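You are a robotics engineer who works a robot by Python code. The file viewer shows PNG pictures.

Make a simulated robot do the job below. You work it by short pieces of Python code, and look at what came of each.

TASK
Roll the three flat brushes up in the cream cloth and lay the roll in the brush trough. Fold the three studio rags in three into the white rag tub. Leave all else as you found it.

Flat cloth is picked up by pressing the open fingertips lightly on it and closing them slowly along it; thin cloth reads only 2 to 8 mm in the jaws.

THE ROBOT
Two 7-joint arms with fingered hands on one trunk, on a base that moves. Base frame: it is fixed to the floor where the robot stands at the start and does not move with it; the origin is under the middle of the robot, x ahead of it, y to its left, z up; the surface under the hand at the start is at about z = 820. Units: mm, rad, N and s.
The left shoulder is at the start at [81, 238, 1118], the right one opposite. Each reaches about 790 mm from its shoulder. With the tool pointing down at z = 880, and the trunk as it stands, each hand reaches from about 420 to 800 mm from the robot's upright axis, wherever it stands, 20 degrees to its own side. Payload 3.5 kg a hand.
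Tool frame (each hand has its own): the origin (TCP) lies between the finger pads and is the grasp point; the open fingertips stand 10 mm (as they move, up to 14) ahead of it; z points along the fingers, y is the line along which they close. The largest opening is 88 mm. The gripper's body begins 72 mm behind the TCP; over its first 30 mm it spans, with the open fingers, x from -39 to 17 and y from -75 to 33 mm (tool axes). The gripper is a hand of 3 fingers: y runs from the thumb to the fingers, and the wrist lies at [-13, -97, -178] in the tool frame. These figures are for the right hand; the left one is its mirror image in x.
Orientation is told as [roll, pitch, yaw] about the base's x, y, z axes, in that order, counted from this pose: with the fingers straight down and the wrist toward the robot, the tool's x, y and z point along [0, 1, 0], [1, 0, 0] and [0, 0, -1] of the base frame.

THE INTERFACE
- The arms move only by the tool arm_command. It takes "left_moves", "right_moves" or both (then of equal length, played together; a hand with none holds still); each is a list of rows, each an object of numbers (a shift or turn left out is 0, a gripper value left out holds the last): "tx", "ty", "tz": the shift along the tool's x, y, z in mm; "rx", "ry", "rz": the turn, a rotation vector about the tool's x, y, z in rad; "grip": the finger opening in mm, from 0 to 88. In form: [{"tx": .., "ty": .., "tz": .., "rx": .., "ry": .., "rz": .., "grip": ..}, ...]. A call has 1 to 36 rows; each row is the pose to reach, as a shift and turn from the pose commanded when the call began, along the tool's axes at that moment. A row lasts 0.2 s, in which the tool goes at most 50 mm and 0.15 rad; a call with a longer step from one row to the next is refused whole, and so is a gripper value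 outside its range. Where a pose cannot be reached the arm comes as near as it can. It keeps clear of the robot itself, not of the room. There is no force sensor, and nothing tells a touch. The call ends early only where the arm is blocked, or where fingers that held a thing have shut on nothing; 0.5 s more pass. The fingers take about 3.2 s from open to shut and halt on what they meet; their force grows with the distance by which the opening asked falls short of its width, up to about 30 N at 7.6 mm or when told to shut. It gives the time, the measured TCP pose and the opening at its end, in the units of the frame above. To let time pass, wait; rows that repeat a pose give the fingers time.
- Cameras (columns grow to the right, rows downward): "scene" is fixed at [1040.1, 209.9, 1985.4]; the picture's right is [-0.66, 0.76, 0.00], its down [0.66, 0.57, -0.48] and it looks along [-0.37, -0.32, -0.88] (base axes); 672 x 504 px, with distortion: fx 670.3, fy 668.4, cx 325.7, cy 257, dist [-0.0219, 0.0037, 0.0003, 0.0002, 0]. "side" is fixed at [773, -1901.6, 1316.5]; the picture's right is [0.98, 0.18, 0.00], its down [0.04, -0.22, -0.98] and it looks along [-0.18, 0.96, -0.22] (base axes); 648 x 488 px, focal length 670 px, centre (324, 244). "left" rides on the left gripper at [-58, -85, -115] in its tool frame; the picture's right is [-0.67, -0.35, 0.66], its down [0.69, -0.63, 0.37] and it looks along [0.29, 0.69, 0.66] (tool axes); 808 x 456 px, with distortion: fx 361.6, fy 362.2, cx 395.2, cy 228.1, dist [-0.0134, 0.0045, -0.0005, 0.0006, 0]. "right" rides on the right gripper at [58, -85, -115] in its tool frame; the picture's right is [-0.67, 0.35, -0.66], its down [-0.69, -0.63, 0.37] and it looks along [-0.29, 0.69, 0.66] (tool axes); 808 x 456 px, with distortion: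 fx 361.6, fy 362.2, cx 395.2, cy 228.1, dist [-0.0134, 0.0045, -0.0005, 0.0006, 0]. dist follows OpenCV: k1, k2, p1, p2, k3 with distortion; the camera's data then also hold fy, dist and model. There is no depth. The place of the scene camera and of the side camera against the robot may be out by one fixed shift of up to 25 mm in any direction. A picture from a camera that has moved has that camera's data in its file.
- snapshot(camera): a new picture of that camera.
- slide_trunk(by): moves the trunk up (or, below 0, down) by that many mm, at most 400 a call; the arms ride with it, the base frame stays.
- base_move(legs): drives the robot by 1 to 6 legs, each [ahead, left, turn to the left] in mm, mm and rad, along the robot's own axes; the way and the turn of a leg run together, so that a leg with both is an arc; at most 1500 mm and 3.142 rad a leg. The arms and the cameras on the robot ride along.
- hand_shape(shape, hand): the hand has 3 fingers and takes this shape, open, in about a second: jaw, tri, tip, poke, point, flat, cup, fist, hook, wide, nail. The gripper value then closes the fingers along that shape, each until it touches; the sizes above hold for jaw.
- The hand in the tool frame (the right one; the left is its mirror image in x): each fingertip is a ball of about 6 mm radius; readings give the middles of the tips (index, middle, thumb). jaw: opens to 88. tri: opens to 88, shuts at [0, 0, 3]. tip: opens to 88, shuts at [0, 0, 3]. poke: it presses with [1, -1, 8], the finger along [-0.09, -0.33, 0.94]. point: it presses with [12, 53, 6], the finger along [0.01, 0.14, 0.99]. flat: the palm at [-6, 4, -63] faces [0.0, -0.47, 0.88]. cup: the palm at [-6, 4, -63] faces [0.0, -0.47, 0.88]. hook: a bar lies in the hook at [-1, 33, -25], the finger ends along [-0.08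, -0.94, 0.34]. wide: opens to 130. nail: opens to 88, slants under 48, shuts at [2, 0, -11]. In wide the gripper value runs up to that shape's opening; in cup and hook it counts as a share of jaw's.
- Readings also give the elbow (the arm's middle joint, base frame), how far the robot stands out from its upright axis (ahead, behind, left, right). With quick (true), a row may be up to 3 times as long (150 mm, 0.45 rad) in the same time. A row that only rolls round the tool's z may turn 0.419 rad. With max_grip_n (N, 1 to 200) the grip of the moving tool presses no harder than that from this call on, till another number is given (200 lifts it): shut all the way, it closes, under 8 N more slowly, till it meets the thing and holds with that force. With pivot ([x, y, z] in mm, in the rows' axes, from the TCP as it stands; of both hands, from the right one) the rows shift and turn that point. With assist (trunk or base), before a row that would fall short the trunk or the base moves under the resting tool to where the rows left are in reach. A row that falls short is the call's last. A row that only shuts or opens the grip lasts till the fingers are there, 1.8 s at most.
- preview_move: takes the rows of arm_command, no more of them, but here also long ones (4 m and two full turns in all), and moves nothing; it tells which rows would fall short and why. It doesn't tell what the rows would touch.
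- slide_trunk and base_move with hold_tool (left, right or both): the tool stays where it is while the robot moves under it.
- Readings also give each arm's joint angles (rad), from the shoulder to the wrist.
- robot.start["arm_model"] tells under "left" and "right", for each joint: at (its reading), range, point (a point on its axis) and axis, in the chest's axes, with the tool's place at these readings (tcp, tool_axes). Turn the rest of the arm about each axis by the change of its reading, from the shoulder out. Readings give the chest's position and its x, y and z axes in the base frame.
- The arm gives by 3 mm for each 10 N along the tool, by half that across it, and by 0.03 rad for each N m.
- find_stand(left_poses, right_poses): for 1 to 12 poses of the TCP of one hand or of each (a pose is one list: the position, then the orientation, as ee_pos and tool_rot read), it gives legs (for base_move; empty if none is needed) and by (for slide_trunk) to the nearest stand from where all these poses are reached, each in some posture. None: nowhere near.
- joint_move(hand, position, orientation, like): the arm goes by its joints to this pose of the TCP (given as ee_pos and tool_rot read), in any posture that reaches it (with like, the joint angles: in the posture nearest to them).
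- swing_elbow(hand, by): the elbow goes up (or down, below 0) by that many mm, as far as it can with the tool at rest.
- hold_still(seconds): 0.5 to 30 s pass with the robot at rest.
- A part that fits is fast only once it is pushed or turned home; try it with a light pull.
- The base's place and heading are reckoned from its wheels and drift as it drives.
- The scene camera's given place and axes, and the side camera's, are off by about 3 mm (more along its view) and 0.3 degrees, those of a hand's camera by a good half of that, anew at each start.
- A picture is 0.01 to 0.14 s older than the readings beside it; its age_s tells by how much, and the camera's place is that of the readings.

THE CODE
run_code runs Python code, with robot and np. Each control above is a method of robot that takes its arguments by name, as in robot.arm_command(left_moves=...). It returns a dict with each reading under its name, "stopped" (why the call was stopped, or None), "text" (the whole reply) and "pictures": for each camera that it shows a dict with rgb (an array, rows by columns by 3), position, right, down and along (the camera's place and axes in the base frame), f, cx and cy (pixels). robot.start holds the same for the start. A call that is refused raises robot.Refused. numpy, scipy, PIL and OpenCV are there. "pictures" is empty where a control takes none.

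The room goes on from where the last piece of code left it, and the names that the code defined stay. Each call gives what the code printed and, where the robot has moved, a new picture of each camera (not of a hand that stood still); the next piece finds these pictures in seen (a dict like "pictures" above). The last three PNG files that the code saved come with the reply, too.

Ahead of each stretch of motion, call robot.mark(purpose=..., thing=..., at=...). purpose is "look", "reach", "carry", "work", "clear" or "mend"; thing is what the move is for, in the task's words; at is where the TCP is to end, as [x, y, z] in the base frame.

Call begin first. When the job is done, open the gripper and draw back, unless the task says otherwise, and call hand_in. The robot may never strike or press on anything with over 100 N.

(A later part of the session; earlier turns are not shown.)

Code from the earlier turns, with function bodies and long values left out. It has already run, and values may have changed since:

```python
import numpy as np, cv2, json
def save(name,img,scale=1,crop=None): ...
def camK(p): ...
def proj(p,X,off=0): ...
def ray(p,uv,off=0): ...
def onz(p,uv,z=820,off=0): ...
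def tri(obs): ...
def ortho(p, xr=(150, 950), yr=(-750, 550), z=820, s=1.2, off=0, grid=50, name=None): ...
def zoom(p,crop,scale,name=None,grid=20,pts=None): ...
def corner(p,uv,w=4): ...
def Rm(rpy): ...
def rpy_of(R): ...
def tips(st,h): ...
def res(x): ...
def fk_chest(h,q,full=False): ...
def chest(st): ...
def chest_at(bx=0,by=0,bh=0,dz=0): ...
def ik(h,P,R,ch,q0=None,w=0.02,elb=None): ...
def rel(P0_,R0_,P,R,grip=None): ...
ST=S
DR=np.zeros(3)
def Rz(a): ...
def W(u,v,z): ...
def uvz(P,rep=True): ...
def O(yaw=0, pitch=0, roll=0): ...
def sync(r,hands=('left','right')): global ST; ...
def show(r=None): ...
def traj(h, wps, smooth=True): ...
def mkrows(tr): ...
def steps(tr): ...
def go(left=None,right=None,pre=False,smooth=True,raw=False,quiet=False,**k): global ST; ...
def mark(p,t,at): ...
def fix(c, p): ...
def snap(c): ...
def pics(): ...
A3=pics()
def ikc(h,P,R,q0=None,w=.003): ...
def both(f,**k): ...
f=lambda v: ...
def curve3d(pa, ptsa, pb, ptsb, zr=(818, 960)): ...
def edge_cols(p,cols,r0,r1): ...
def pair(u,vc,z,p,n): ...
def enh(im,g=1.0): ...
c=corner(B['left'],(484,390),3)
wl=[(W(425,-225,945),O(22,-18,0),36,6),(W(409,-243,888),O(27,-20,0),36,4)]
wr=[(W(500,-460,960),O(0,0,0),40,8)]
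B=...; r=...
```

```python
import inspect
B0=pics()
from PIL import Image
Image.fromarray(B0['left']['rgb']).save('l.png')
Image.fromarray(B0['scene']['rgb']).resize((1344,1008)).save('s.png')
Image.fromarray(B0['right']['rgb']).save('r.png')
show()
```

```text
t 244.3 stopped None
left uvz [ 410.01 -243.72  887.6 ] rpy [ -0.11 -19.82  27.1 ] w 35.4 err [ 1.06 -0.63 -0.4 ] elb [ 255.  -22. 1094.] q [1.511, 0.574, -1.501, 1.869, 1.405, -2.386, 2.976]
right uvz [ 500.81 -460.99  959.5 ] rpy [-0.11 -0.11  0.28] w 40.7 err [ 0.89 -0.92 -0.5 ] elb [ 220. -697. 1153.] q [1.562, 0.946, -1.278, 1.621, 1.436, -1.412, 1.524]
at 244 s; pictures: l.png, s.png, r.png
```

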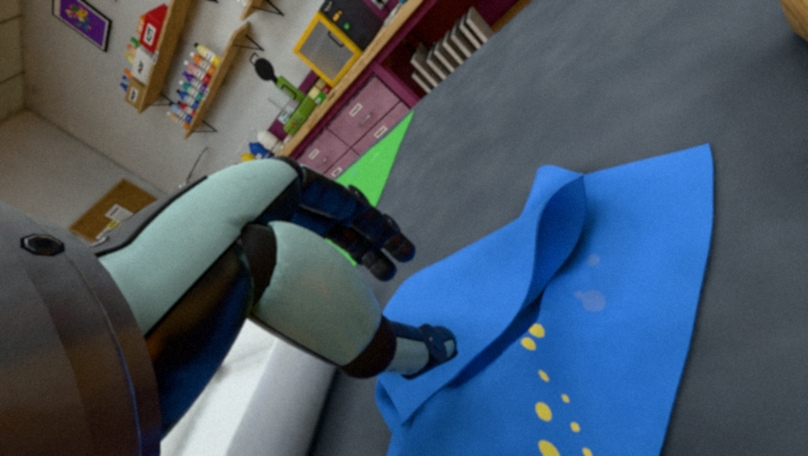

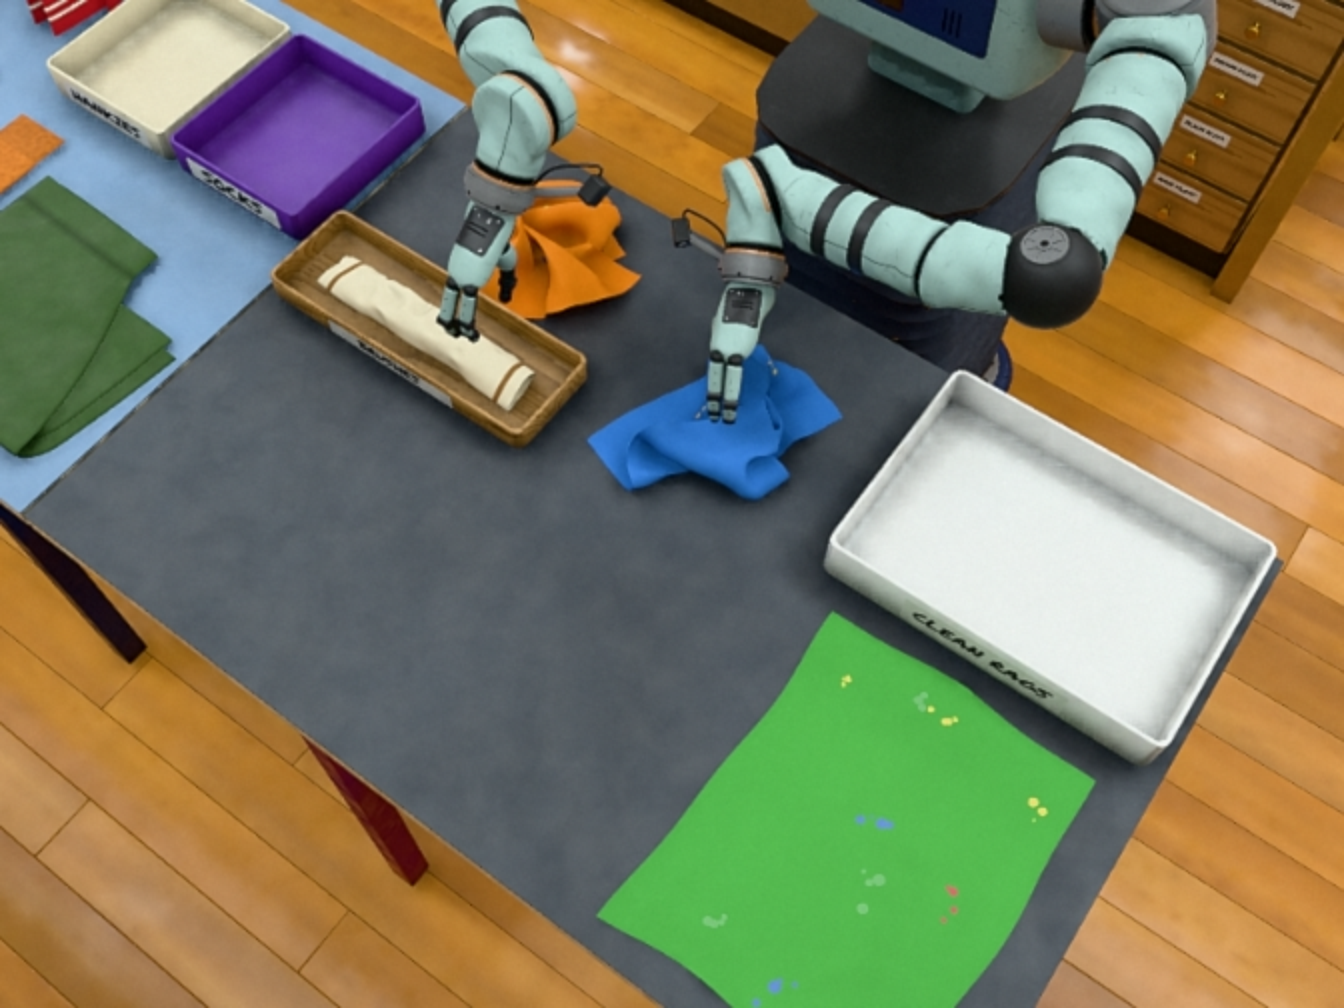

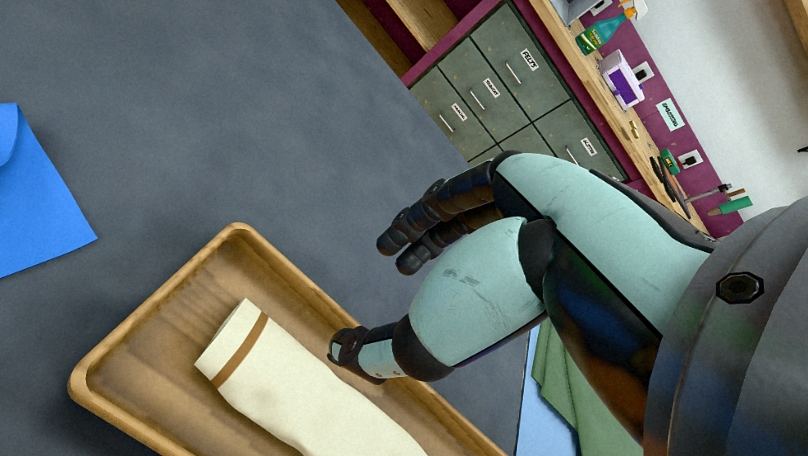

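```python
mark('reach','blue rag',W(415,-240,852))
r=go(left=[(W(409,-243,852),O(27,-20,0),36,4)],max_grip_n=8)
p=snap('left');Image.fromarray(enh(p['rgb'])).save('l.png')
zoom(p,(300,180,620,456),3,'z.png')
```

```text
t 245.6 stopped None
left uvz [ 409.55 -243.18  851.8 ] rpy [ -0.11 -19.82  27.1 ] w 35.4 err [ 0.56 -0.13 -0.2 ] elb [ 251.  -25. 1071.] q [1.447, 0.541, -1.538, 1.817, 1.288, -2.318, 2.95]
right uvz [ 500.71 -460.98  959.6 ] rpy [-0.11 -0.11  0.28] w 40.7 err [ 0.79 -0.92 -0.4 ] elb [ 220. -697. 1153.] q [1.562, 0.946, -1.278, 1.621, 1.436, -1.412, 1.524]
at 246 s; pictures: scene, left, side, l.png, z.png
```

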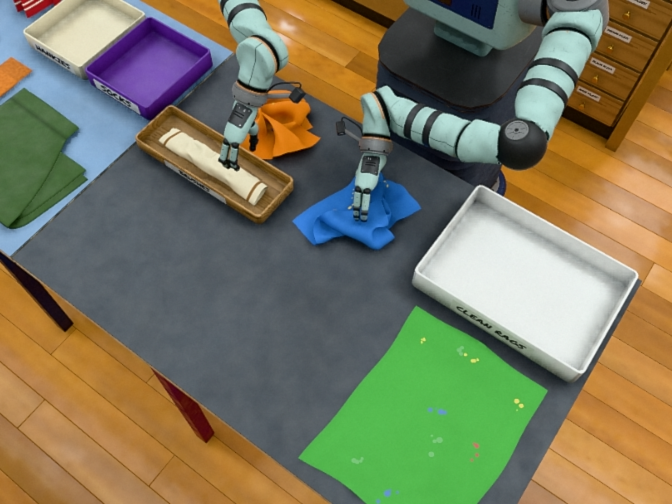

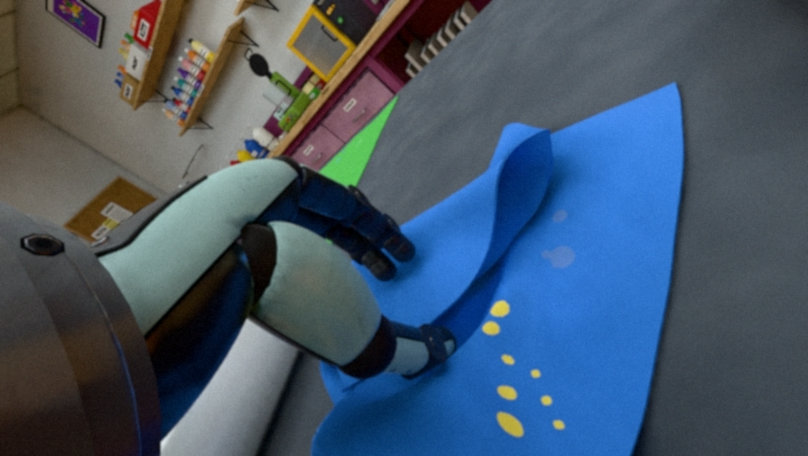

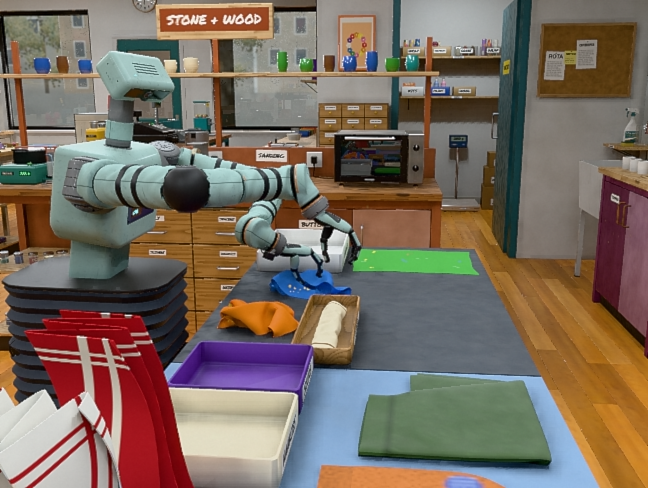

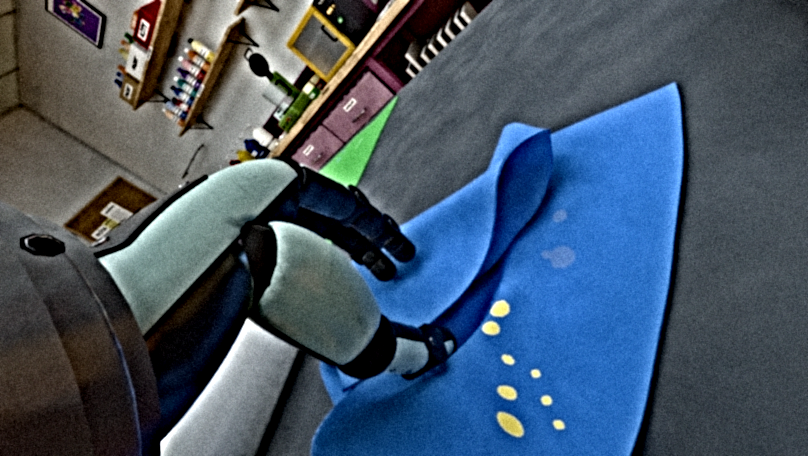

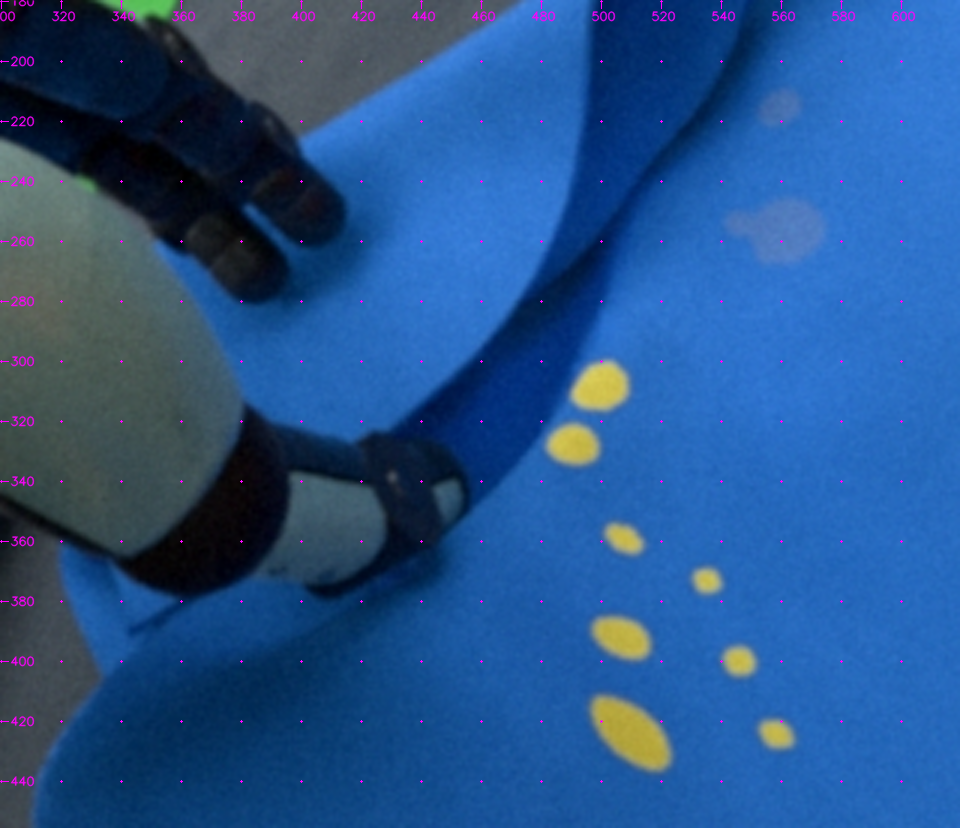

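```python
r=go(left=[(W(415,-240,852),O(27,-20,0),0,9),(None,None,0,2)],max_grip_n=8)
p=snap('left');zoom(p,(300,180,620,456),3,'z.png')
```

```text
t 248.4 stopped None
left uvz [ 415.7  -240.37  851.9 ] rpy [ -0.11 -19.82  27.1 ] w 7.6 err [ 0.73 -0.31 -0.1 ] elb [ 251.  -22. 1072.] q [1.447, 0.548, -1.536, 1.803, 1.264, -2.285, 2.916]
right uvz [ 500.81 -460.99  959.6 ] rpy [-0.11 -0.11  0.28] w 40.7 err [ 0.89 -0.92 -0.4 ] elb [ 220. -697. 1153.] q [1.562, 0.946, -1.278, 1.621, 1.436, -1.412, 1.524]
at 249 s; pictures: scene, left, side, z.png
```

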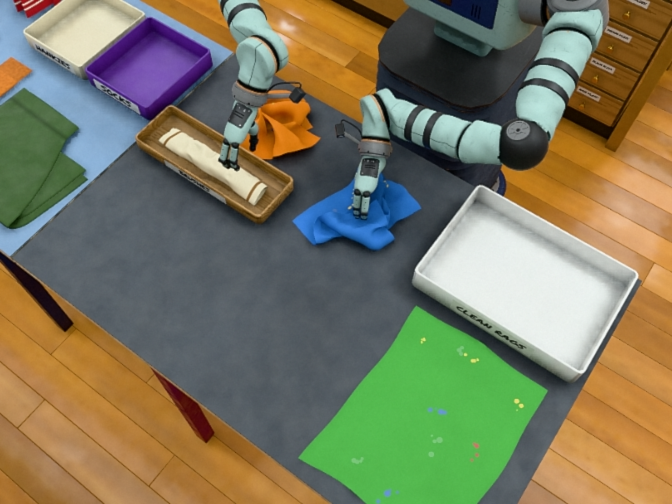

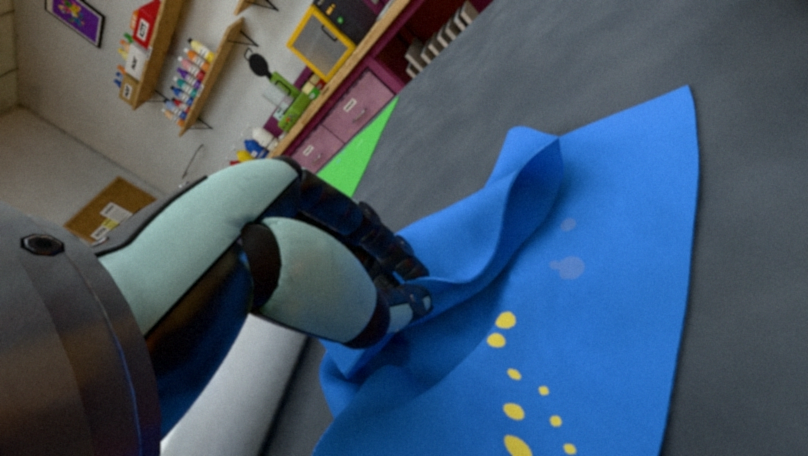

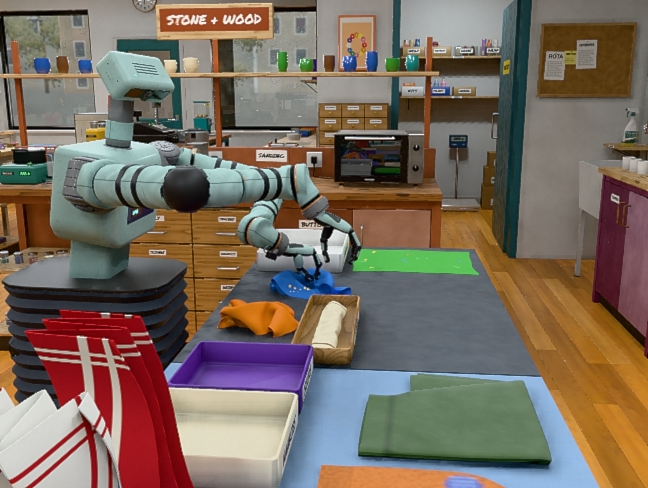

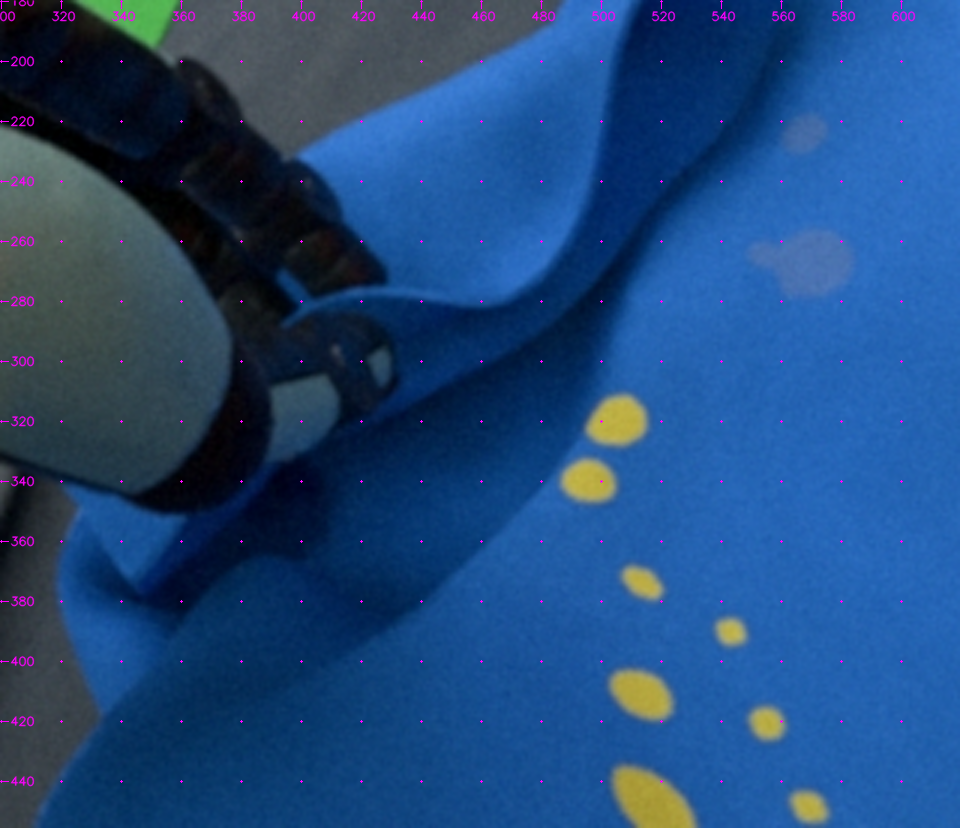

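```python
mark('work','blue rag',W(503,-168,945))
t=go(left=[(W(445,-220,915),O(17,-15,0),0,5),(W(503,-168,945),O(0,-8,-4),0,6)],pre=True)
if 'every row' in t:
    r=go(left=[(W(445,-220,915),O(17,-15,0),0,5),(W(503,-168,945),O(0,-8,-4),0,6)],max_grip_n=8)
    B1={c:snap(c) for c in('scene','left','right','side')}
    zoom(B1['scene'],(260,120,460,300),5,'z.png')
    Image.fromarray(B1['right']['rgb']).save('r.png')
```

```text
{'left': (11, 16.5, 0.057)}
every row is in reach
t 252.3 stopped None
left uvz [ 502.81 -168.17  944.6 ] rpy [-4.13 -8.31  0.11] w 1.6 err [-0.17 -0.18 -0.4 ] elb [ 213.   91. 1139.] q [1.489, 1.0, -1.295, 1.742, 1.173, -1.274, 1.669]
right uvz [ 500.76 -460.38  959.7 ] rpy [-0.11 -0.11  0.28] w 40.7 err [ 0.79 -0.32 -0.3 ] elb [ 220. -698. 1153.] q [1.564, 0.948, -1.278, 1.623, 1.436, -1.414, 1.524]
at 253 s; pictures: scene, left, side, z.png, r.png
```

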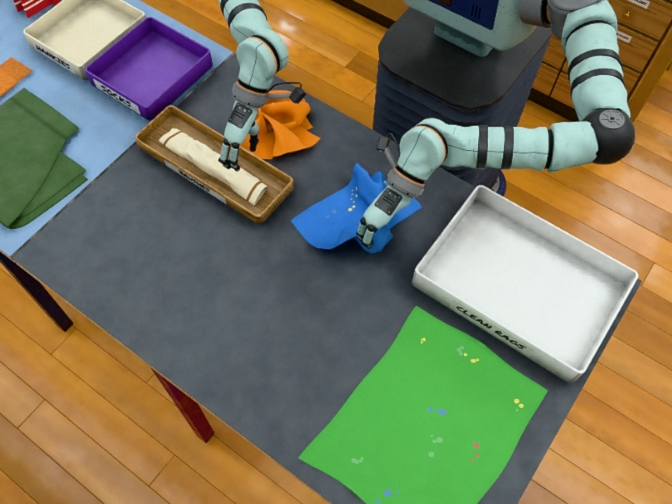

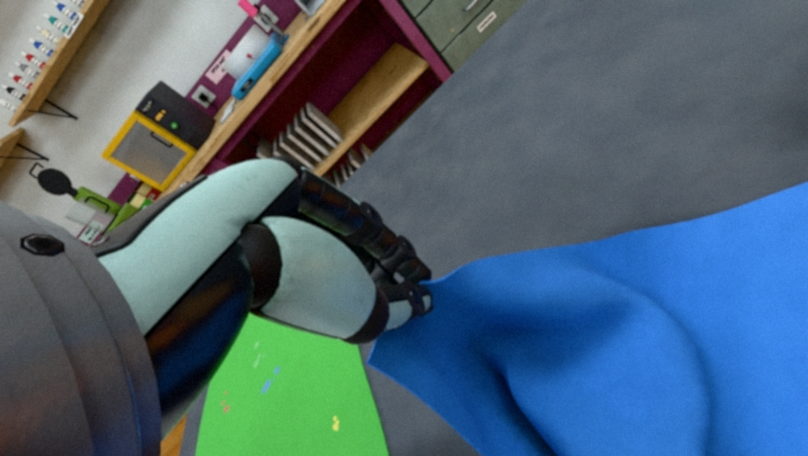

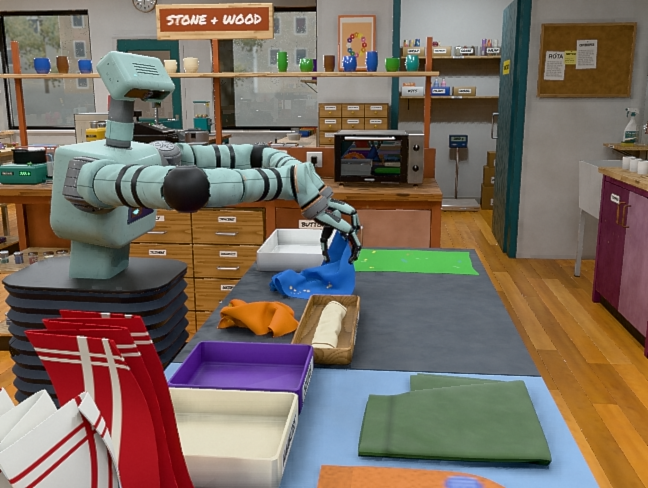

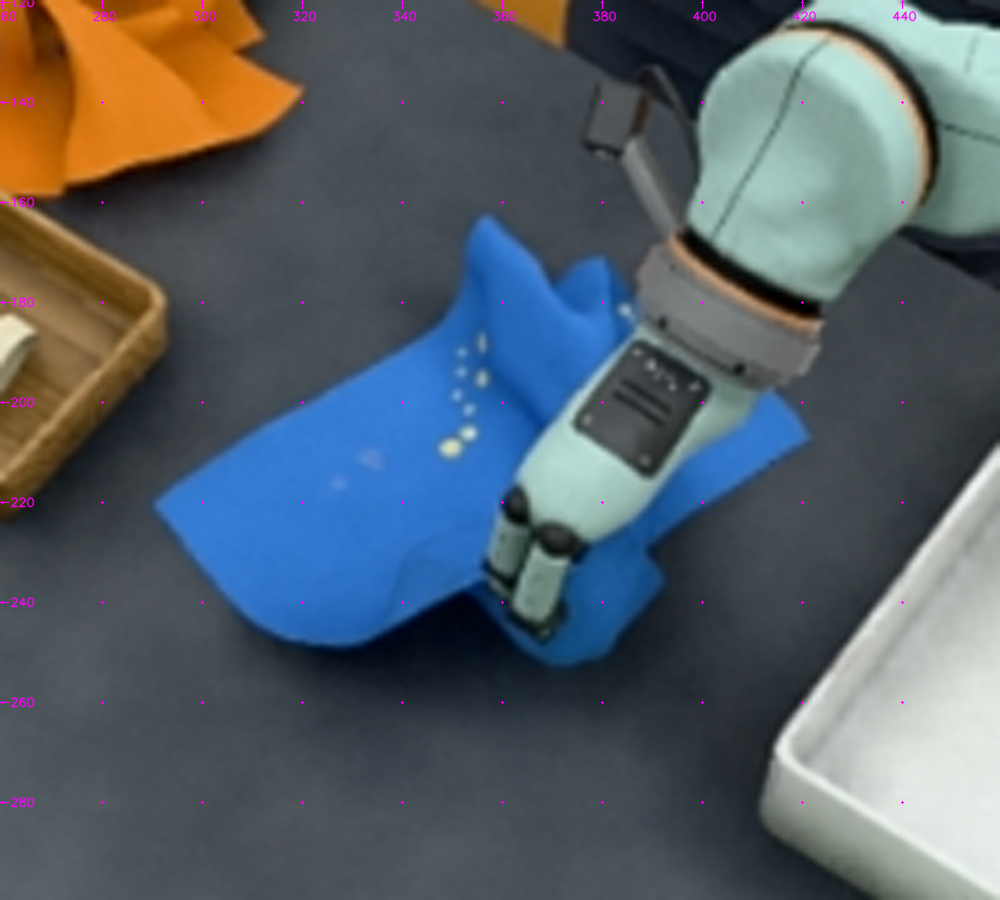

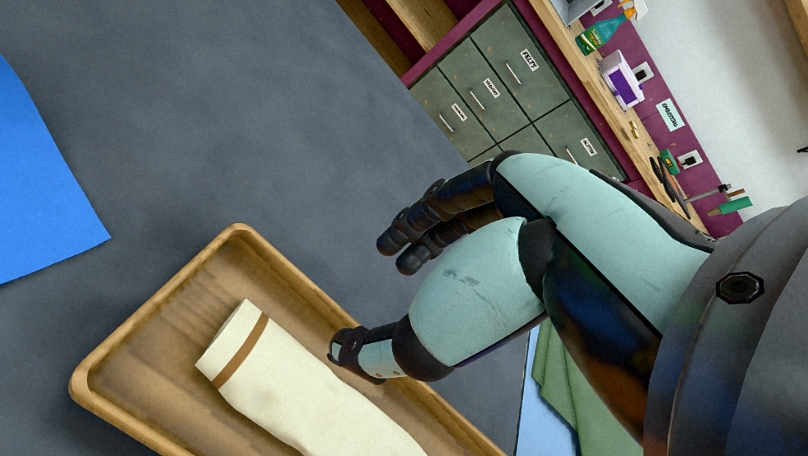

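```python
zoom(B1['left'],(320,220,520,400),5,'z.png',grid=10)
zoom(B1['side'],(250,200,400,320),7,'z2.png',grid=10)
c1=tri([(B1['scene'],corner(B1['scene'],(290.5,220.3),3)),(B1['right'],corner(B1['right'],(110,238),5))]);print(c1)
print(onz(B1['right'],[(110,238)],823))
for q in [(369,361)]:
    print(proj(B1['left'],[[503,-168,945],[503,-130,925]]))
```

```text
(array([ 500.44, -355.47,  821.57]), [0.8116027735252519, 0.8116027735252173])
[[ 498.6  -355.25  823.  ]]
[[410.54 296.24]
 [378.84 361.67]]
at 253 s; pictures: z.png, z2.png
```

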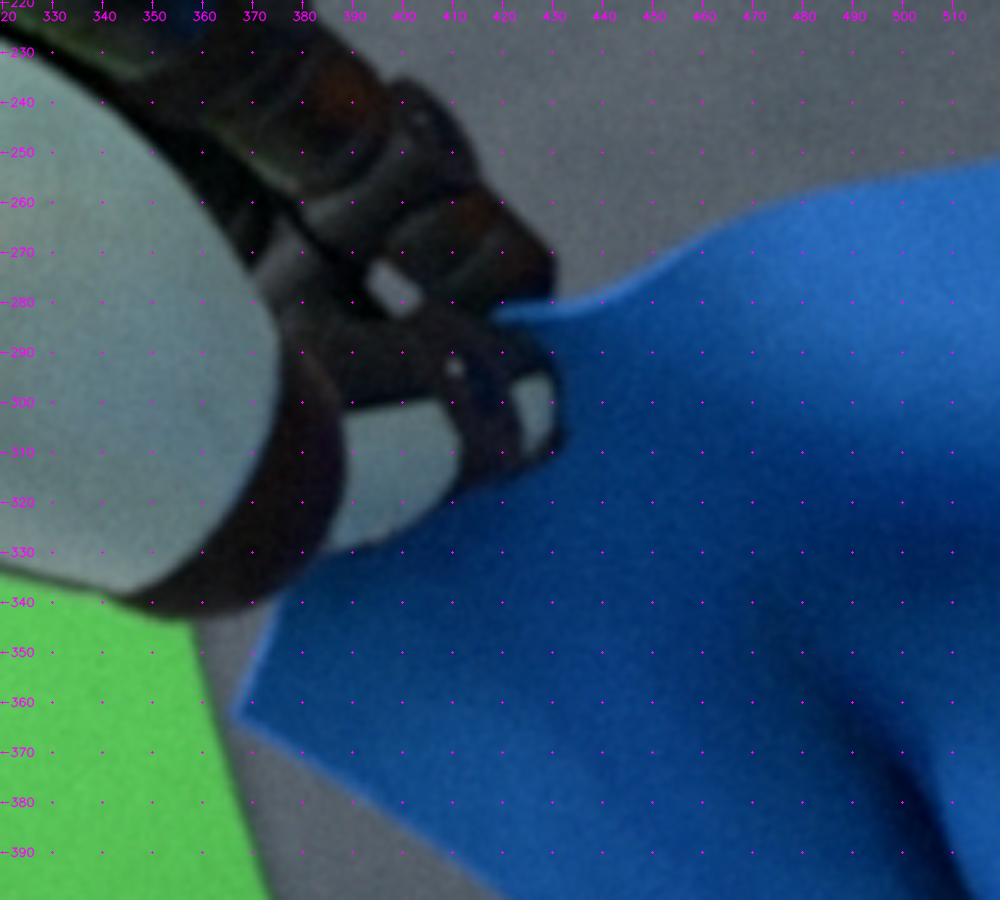

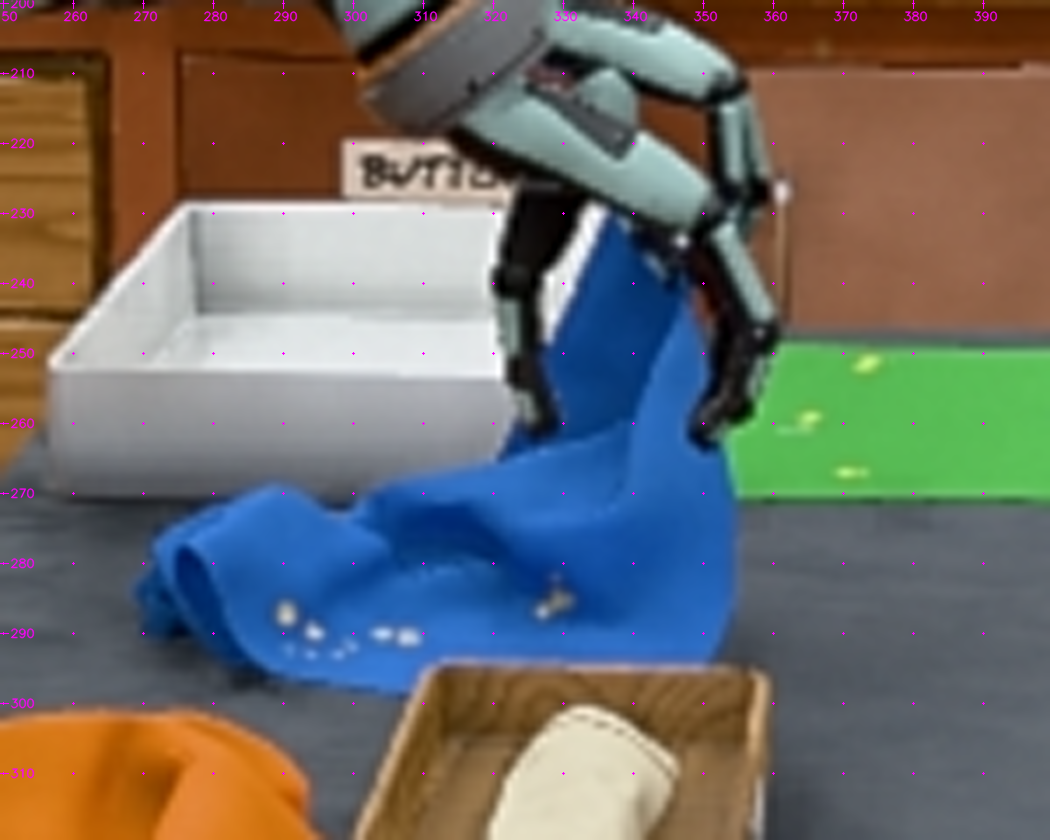

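```python
def edge_pts(p,mask,pts):
    return pts
def bluemask(p):
    im=p['rgb'].astype(int); return ((im[...,2]-im[...,0])>70)&(im[...,2]>im[...,1]+25)
ms=bluemask(B1['scene'])
cs,_=cv2.findContours(cv2.resize(ms.astype(np.uint8),None,fx=1,fy=1),cv2.RETR_EXTERNAL,cv2.CHAIN_APPROX_NONE)
poly=[(290.5,220.3),(297,229),(304,237.5),(310,243.3),(316,246.8),(323,248.6),(330,248.5),(336,246),(345,241),(356,236)]
mr=bluemask(B1['right'])
pr=[]
for y in (220,200,180,160,140,120,100,80,60):
    xs=np.where(mr[y,:200])[0]; pr.append((xs.max()+.5,y))
print(pr)
print(curve3d(B1['right'],pr,B1['scene'],poly,(815,950)))
ml=bluemask(B1['left']);pl=[]
for x in (440,470,500,550,600,650,700,750,800):
    ys=np.where(ml[150:,x])[0]; pl.append((x,ys.min()+149.5))
print(pl)
print(curve3d(B1['left'],pl,B1['scene'],poly,(815,950)))
```

```text
[(np.float64(100.5), 220), (np.float64(88.5), 200), (np.float64(76.5), 180), (np.float64(64.5), 160), (np.float64(53.5), 140), (np.float64(43.5), 120), (np.float64(32.5), 100), (np.float64(20.5), 80), (np.float64(5.5), 60)]
[[ 504.53 -343.34  819.5     0.03]
 [ 509.12 -330.54  820.      0.07]
 [ 513.67 -317.82  820.5     0.08]
 [ 517.79 -305.57  822.      0.05]
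 [ 521.36 -294.6   825.5     0.05]
 [ 524.49 -284.9   830.5     0.04]
 [ 526.82 -275.74  836.      0.07]
 [ 528.56 -266.96  841.5     0.1 ]
 [ 528.75 -258.7   847.5     0.07]]
[(440, np.float64(277.5)), (470, np.float64(261.5)), (500, np.float64(254.5)), (550, np.float64(246.5)), (600, np.float64(238.5)), (650, np.float64(226.5)), (700, np.float64(216.5)), (750, np.float64(200.5)), (800, np.float64(182.5))]
[[ 507.46 -180.85  937.5     5.01]
 [ 510.77 -194.05  929.5     0.07]
 [ 515.76 -204.83  914.5     0.06]
 [ 524.8  -224.92  883.5     0.07]
 [ 529.14 -248.73  855.      0.11]
 [ 527.34 -274.36  837.      0.08]
 [ 520.77 -297.3   825.5     0.03]
 [ 513.67 -319.19  821.5     0.12]
 [ 506.54 -338.58  821.      0.07]]
at 253 s; pictures: none, as the robot has not moved
```

```python
mark('reach','blue rag',W(520,-310,895))
Lw=[(W(512,-160,992),O(0,-8,-8),0,8)];Rw=[(W(510,-370,935),O(-6,-5,5),38,4),(W(520,-312,895),O(-10,-8,10),36,4)]
t=go(left=Lw,right=Rw,pre=True)
if 'every row' in t:
    r=go(left=Lw,right=Rw,max_grip_n=9)
    B2={c:snap(c) for c in('scene','left','right','side')}
    zoom(B2['scene'],(260,120,460,300),5,'z.png')
    zoom(B2['left'],(320,220,520,400),4,'z2.png',grid=10)
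```

```text
{'left': (8, 6.1, 0.009), 'right': (8, 26.2, 0.04)}
every row is in reach
t 255.4 stopped None
left uvz [ 511.65 -159.46  991.  ] rpy [-7.68 -8.08  0.11] w 0.0 err [-0.39  0.51 -1.  ] elb [ 206.  100. 1159.] q [1.536, 1.054, -1.237, 1.716, 1.304, -1.239, 1.566]
right uvz [ 520.25 -312.38  893.8 ] rpy [  9.91  -8.08 -10.09] w 36.3 err [ 0.28 -0.36 -1.2 ] elb [ 256. -585. 1098.] q [1.529, 0.515, -1.354, 1.389, 1.058, -1.393, 2.023]
at 255 s; pictures: scene, right, left, side, z.png, z2.png
```

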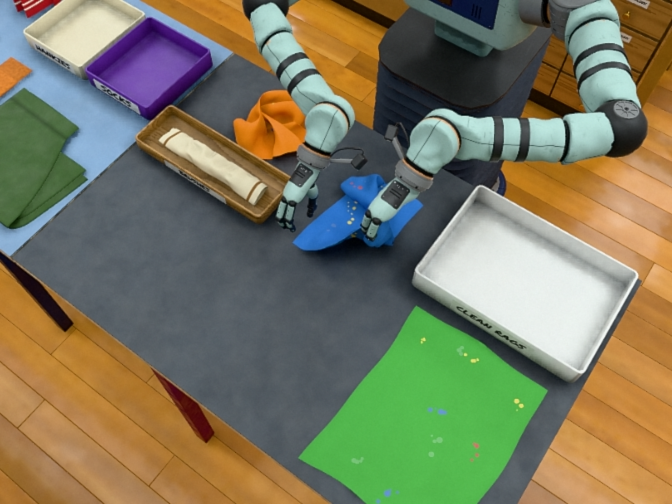

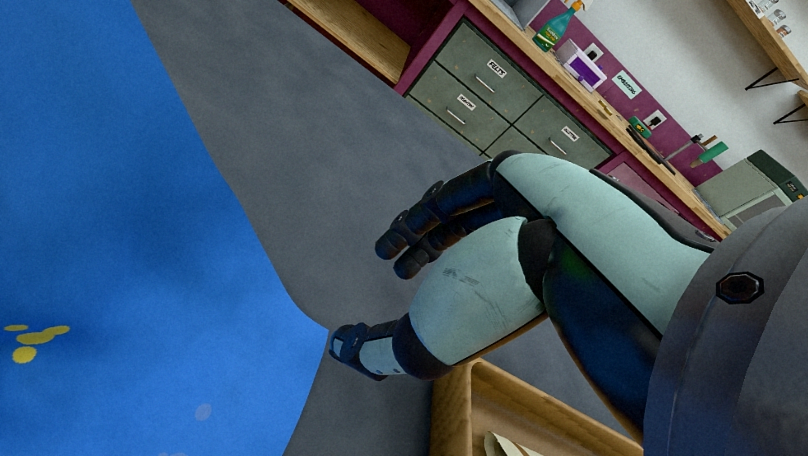

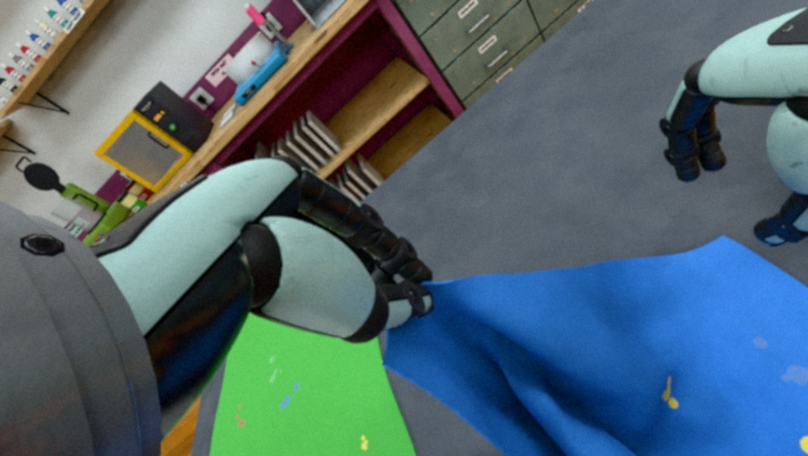

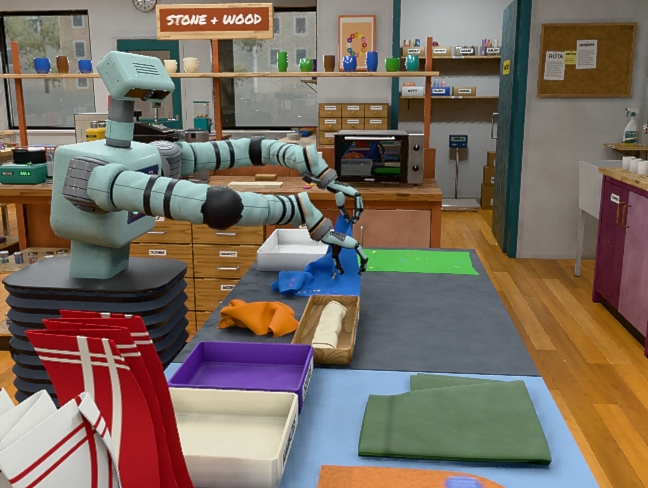

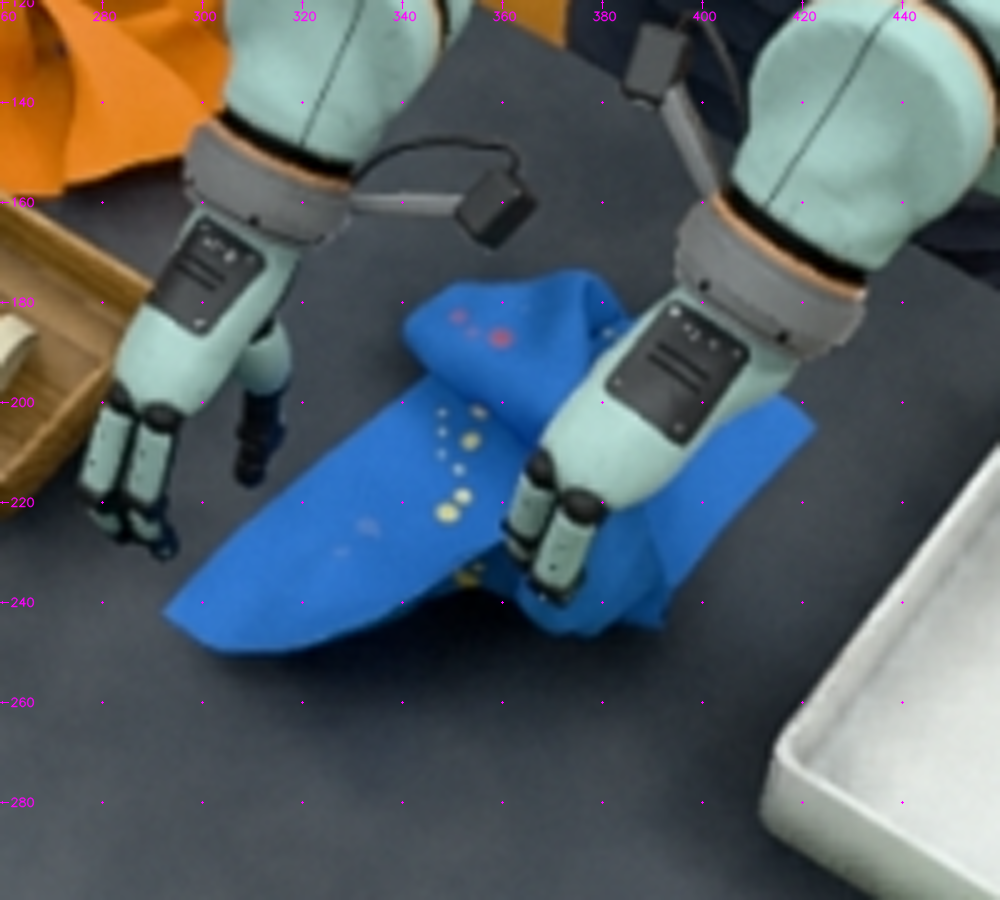

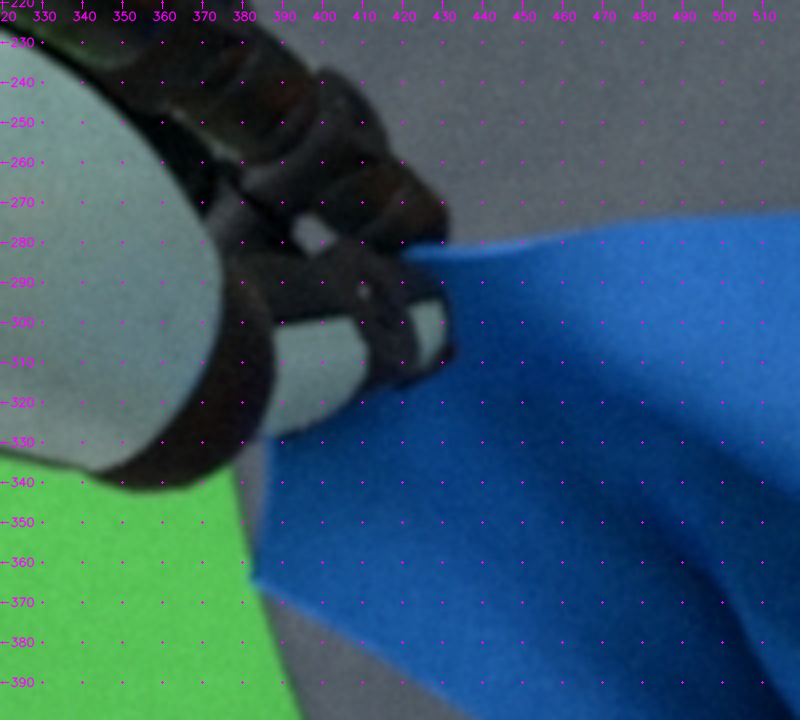

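```python
c1=tri([(B2['scene'],(292.3,242.3)),(B2['right'],(328.5,330)),(B2['left'],(723,236))]);print(c1)
poly=[(292.3,242.3),(298,246.5),(303,249.6),(310,250),(318,249.6),(326,247.5),(334,244.6),(341,240.5),(350,234),(360,228)]
mr=bluemask(B2['right'])
pr=[]
for y in (322,315,305,290,270,250,220,190,160,130,100,60,20):
    xs=np.where(mr[y,:330])[0]; pr.append((xs.max()+.5,y))
E=curve3d(B2['right'],pr,B2['scene'],poly,(815,990));print(np.c_[E,np.r_[0,np.cumsum(np.linalg.norm(np.diff(E[:,:3],axis=0),axis=1))]+np.linalg.norm(E[0,:3]-c1[0])])
ml=bluemask(B2['left']);pl=[]
for x in (440,470,500,550,600,650,680,700,710,720):
    ys=np.where(ml[200:,x])[0]; pl.append((x,ys.min()+199.5))
print(curve3d(B2['right'],pr,B2['left'],pl,(815,990)))
# long edge from C1
pr2=[]
for y in (340,360,380,400,420,450):
    xs=np.where(mr[y,:330])[0]; pr2.append((xs.max()+.5,y))
print(curve3d(B2['right'],pr2,B2['scene'],[(292.3,242.3),(300,232.5),(308,224),(318,216),(330,206),(345,195)],(815,900)))
for X in ([[502,-300,823]]):pass
print(tri([(B2['scene'],(333.5,225)),(B2['right'],(203,411)),(B2['left'],(760,342))]))
print(tri([(B2['scene'],(349.3,222)),(B2['left'],(805,441))]))
```

```text
(array([ 539.79, -320.43,  820.52]), [0.7382880221268133, 1.339736413086987, 2.0687676467819656])
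[[ 540.37 -312.82  822.      0.12    7.77]
 [ 541.27 -305.63  822.5     0.05   15.04]
 [ 542.29 -297.35  825.5     0.12   23.9 ]
 [ 544.06 -287.67  831.5     0.08   35.43]
 [ 544.09 -276.15  843.      0.04   51.7 ]
 [ 544.01 -265.75  853.5     0.07   66.48]
 [ 543.12 -252.19  868.5     0.09   86.73]
 [ 540.53 -240.44  883.      0.13  105.57]
 [ 537.51 -230.05  895.5     0.07  122.1 ]
 [ 535.31 -222.06  906.5     0.03  135.87]
 [ 532.44 -215.86  917.      0.1   148.4 ]
 [ 529.19 -208.72  928.5     0.08  162.32]
 [ 525.76 -203.24  938.5     0.16  174.23]]
[[ 541.31 -313.27  820.5     0.1 ]
 [ 542.54 -306.15  820.5     0.11]
 [ 543.26 -297.67  824.      0.09]
 [ 534.17 -285.2   846.      0.06]
 [ 534.23 -274.65  856.5     0.05]
 [ 534.64 -265.15  865.5     0.07]
 [ 531.93 -252.75  881.5     0.04]
 [ 533.   -241.6   891.      0.19]
 [ 536.49 -230.31  896.5     0.12]
 [ 530.86 -223.53  910.5     0.04]
 [ 523.94 -219.23  924.      0.12]
 [ 519.72 -213.25  935.5     0.13]
 [ 518.98 -206.96  943.      0.12]]
[[ 521.35 -315.16  841.5     0.31]
 [ 516.7  -319.59  829.      0.12]
 [ 506.   -319.49  828.      0.02]
 [ 495.7  -319.07  828.      0.03]
 [ 486.07 -318.22  828.      0.02]
 [ 473.29 -316.83  826.      0.04]]
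(array([ 471.15, -271.4 ,  847.02]), [2.974092593917799, 3.8973978395539794, 2.067663441032665])
(array([ 436.28, -252.13,  829.34]), [0.7383764438860868, 0.7383764438860906])
at 255 s; pictures: none, as the robot has not moved
```

```python
print([k for k in ST.keys()])
print([l for l in ST['text'].split('\n') if 'fingertips' in l])
def tips(h,uvzP,R,g):
    s=1 if h=='right' else -1
    y=g/2+6
    T=np.array([[5*s,y,5],[-9*s,y,6],[0,-y,5]])
    return uvz(W(*uvzP)+T@R.T)
for P,R,g in (((536,-277,837),O(0,8,28),36),((528,-277,837),O(0,8,28),0)):
    T=tips('right',P,R,g);print(T, 'normal dist',((T[:,2]-(843+(T[:,1]+276)*1.0))/1.414).round(1))
t=go(right=[(W(538,-290,862),O(0,8,28),36,4),(W(536,-277,837),O(0,8,28),36,3)],pre=True)
```

```text
['stopped', 'text', 't', 'left_ee_pos', 'left_tool_rot', 'left_gripper_width', 'left_shape', 'left_fingertips', 'left_joint angles', 'left_elbow', 'right_ee_pos', 'right_tool_rot', 'right_gripper_width', 'right_shape', 'right_fingertips', 'right_joint angles', 'right_elbow', "left joints allow a turn about the tool's z of", "right joints allow a turn about the tool's z of", 'trunk travel left (down, up)', 'robot x, y, heading', 'stands out', 'chest position', 'chest axes', 'pictures']
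['left_fingertips: [[-6.0, 6.4, 3.8], [8.4, 4.0, 3.3], [-0.5, -3.1, 1.8]]', 'right_fingertips: [[5.1, 24.1, 3.0], [-9.4, 24.9, 4.7], [-0.4, -25.4, 3.5]]']
[[ 559.48 -270.24  831.61]
 [ 558.44 -282.13  824.23]
 [ 511.62 -274.65  835.97]] normal dist [-12.1  -8.9  -5.9]
[[ 533.65 -270.24  834.12]
 [ 532.62 -282.13  826.73]
 [ 521.44 -274.65  833.46]] normal dist [-10.4  -7.2  -7.7]
{'right': (7, 12.3, 0.113)}
every row is in reach
at 255 s; pictures: scene, side
```

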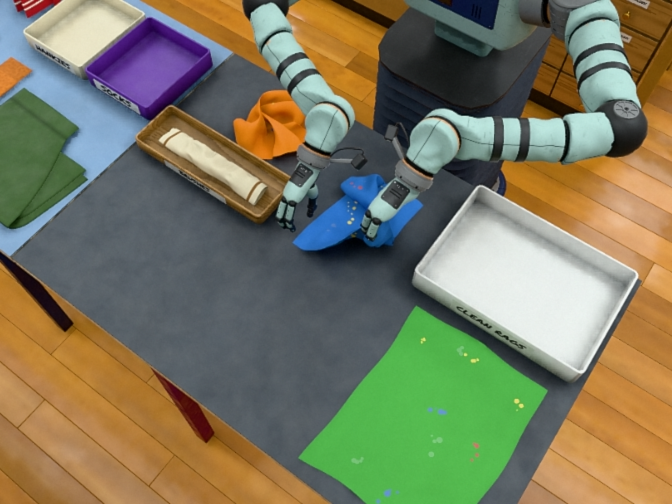

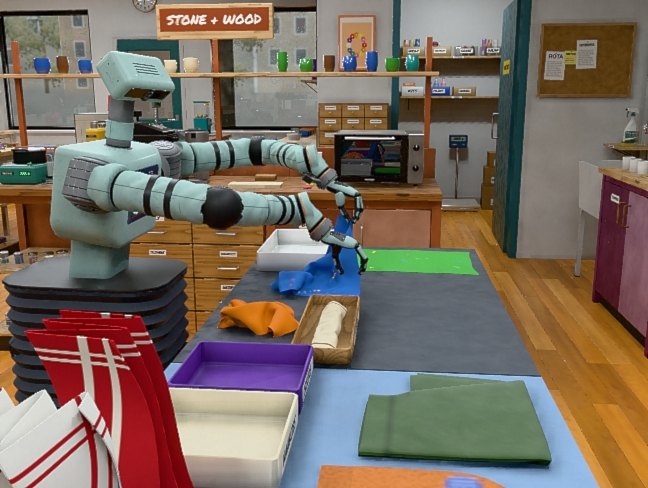

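```python
def tips(h,uvzP,R,g):
    s=1 if h=='right' else -1
    y=g/2+6.5
    T=np.array([[5*s,y,3],[-9*s,y,4.5],[0,-y,3.5]])
    return uvz(W(*uvzP)+T@R.T)
Rr=O(0,11,28)
for P,R,g in (((537,-276,840),Rr,36),((529,-276,838),Rr,0)):
    T=tips('right',P,R,g);print(T, 'normal dist',((T[:,2]-(843+(T[:,1]+276)*1.0))/1.414).round(1))
mark('reach','blue rag',W(529,-276,838))
Rw=[(W(538,-291,862),Rr,36,4),(W(537,-276,840),Rr,36,3)]
t=go(right=Rw,pre=True)
if 'every row' in t:
    r=go(right=Rw,max_grip_n=8)
    B3={c:snap(c) for c in('scene','left','right','side')}
    zoom(B3['right'],(240,180,520,420),4,'z.png')
    zoom(B3['left'],(560,140,808,340),4,'z2.png',grid=20)
```

```text
[[ 560.99 -270.18  835.03]
 [ 559.49 -281.83  827.28]
 [ 512.36 -274.36  841.64]] normal dist [-9.8 -7.  -2.1]
[[ 535.32 -270.18  836.46]
 [ 533.82 -281.83  828.71]
 [ 522.03 -274.36  836.21]] normal dist [-8.7 -6.  -6. ]
{'right': (7, 12.2, 0.121)}
every row is in reach
t 257.4 stopped None
left uvz [ 511.66 -159.36  991.  ] rpy [-7.68 -8.08  0.11] w 0.0 err [-0.39  0.61 -1.  ] elb [ 206.  100. 1159.] q [1.536, 1.056, -1.237, 1.716, 1.304, -1.239, 1.566]
right uvz [ 537.45 -276.47  839.2 ] rpy [28.02 10.89  0.11] w 36.3 err [ 0.49 -0.43 -0.8 ] elb [ 248. -553. 1055.] q [1.412, 0.367, -1.18, 0.902, 1.47, -0.941, 1.283]
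at 257 s; pictures: scene, right, side, z.png, z2.png
```

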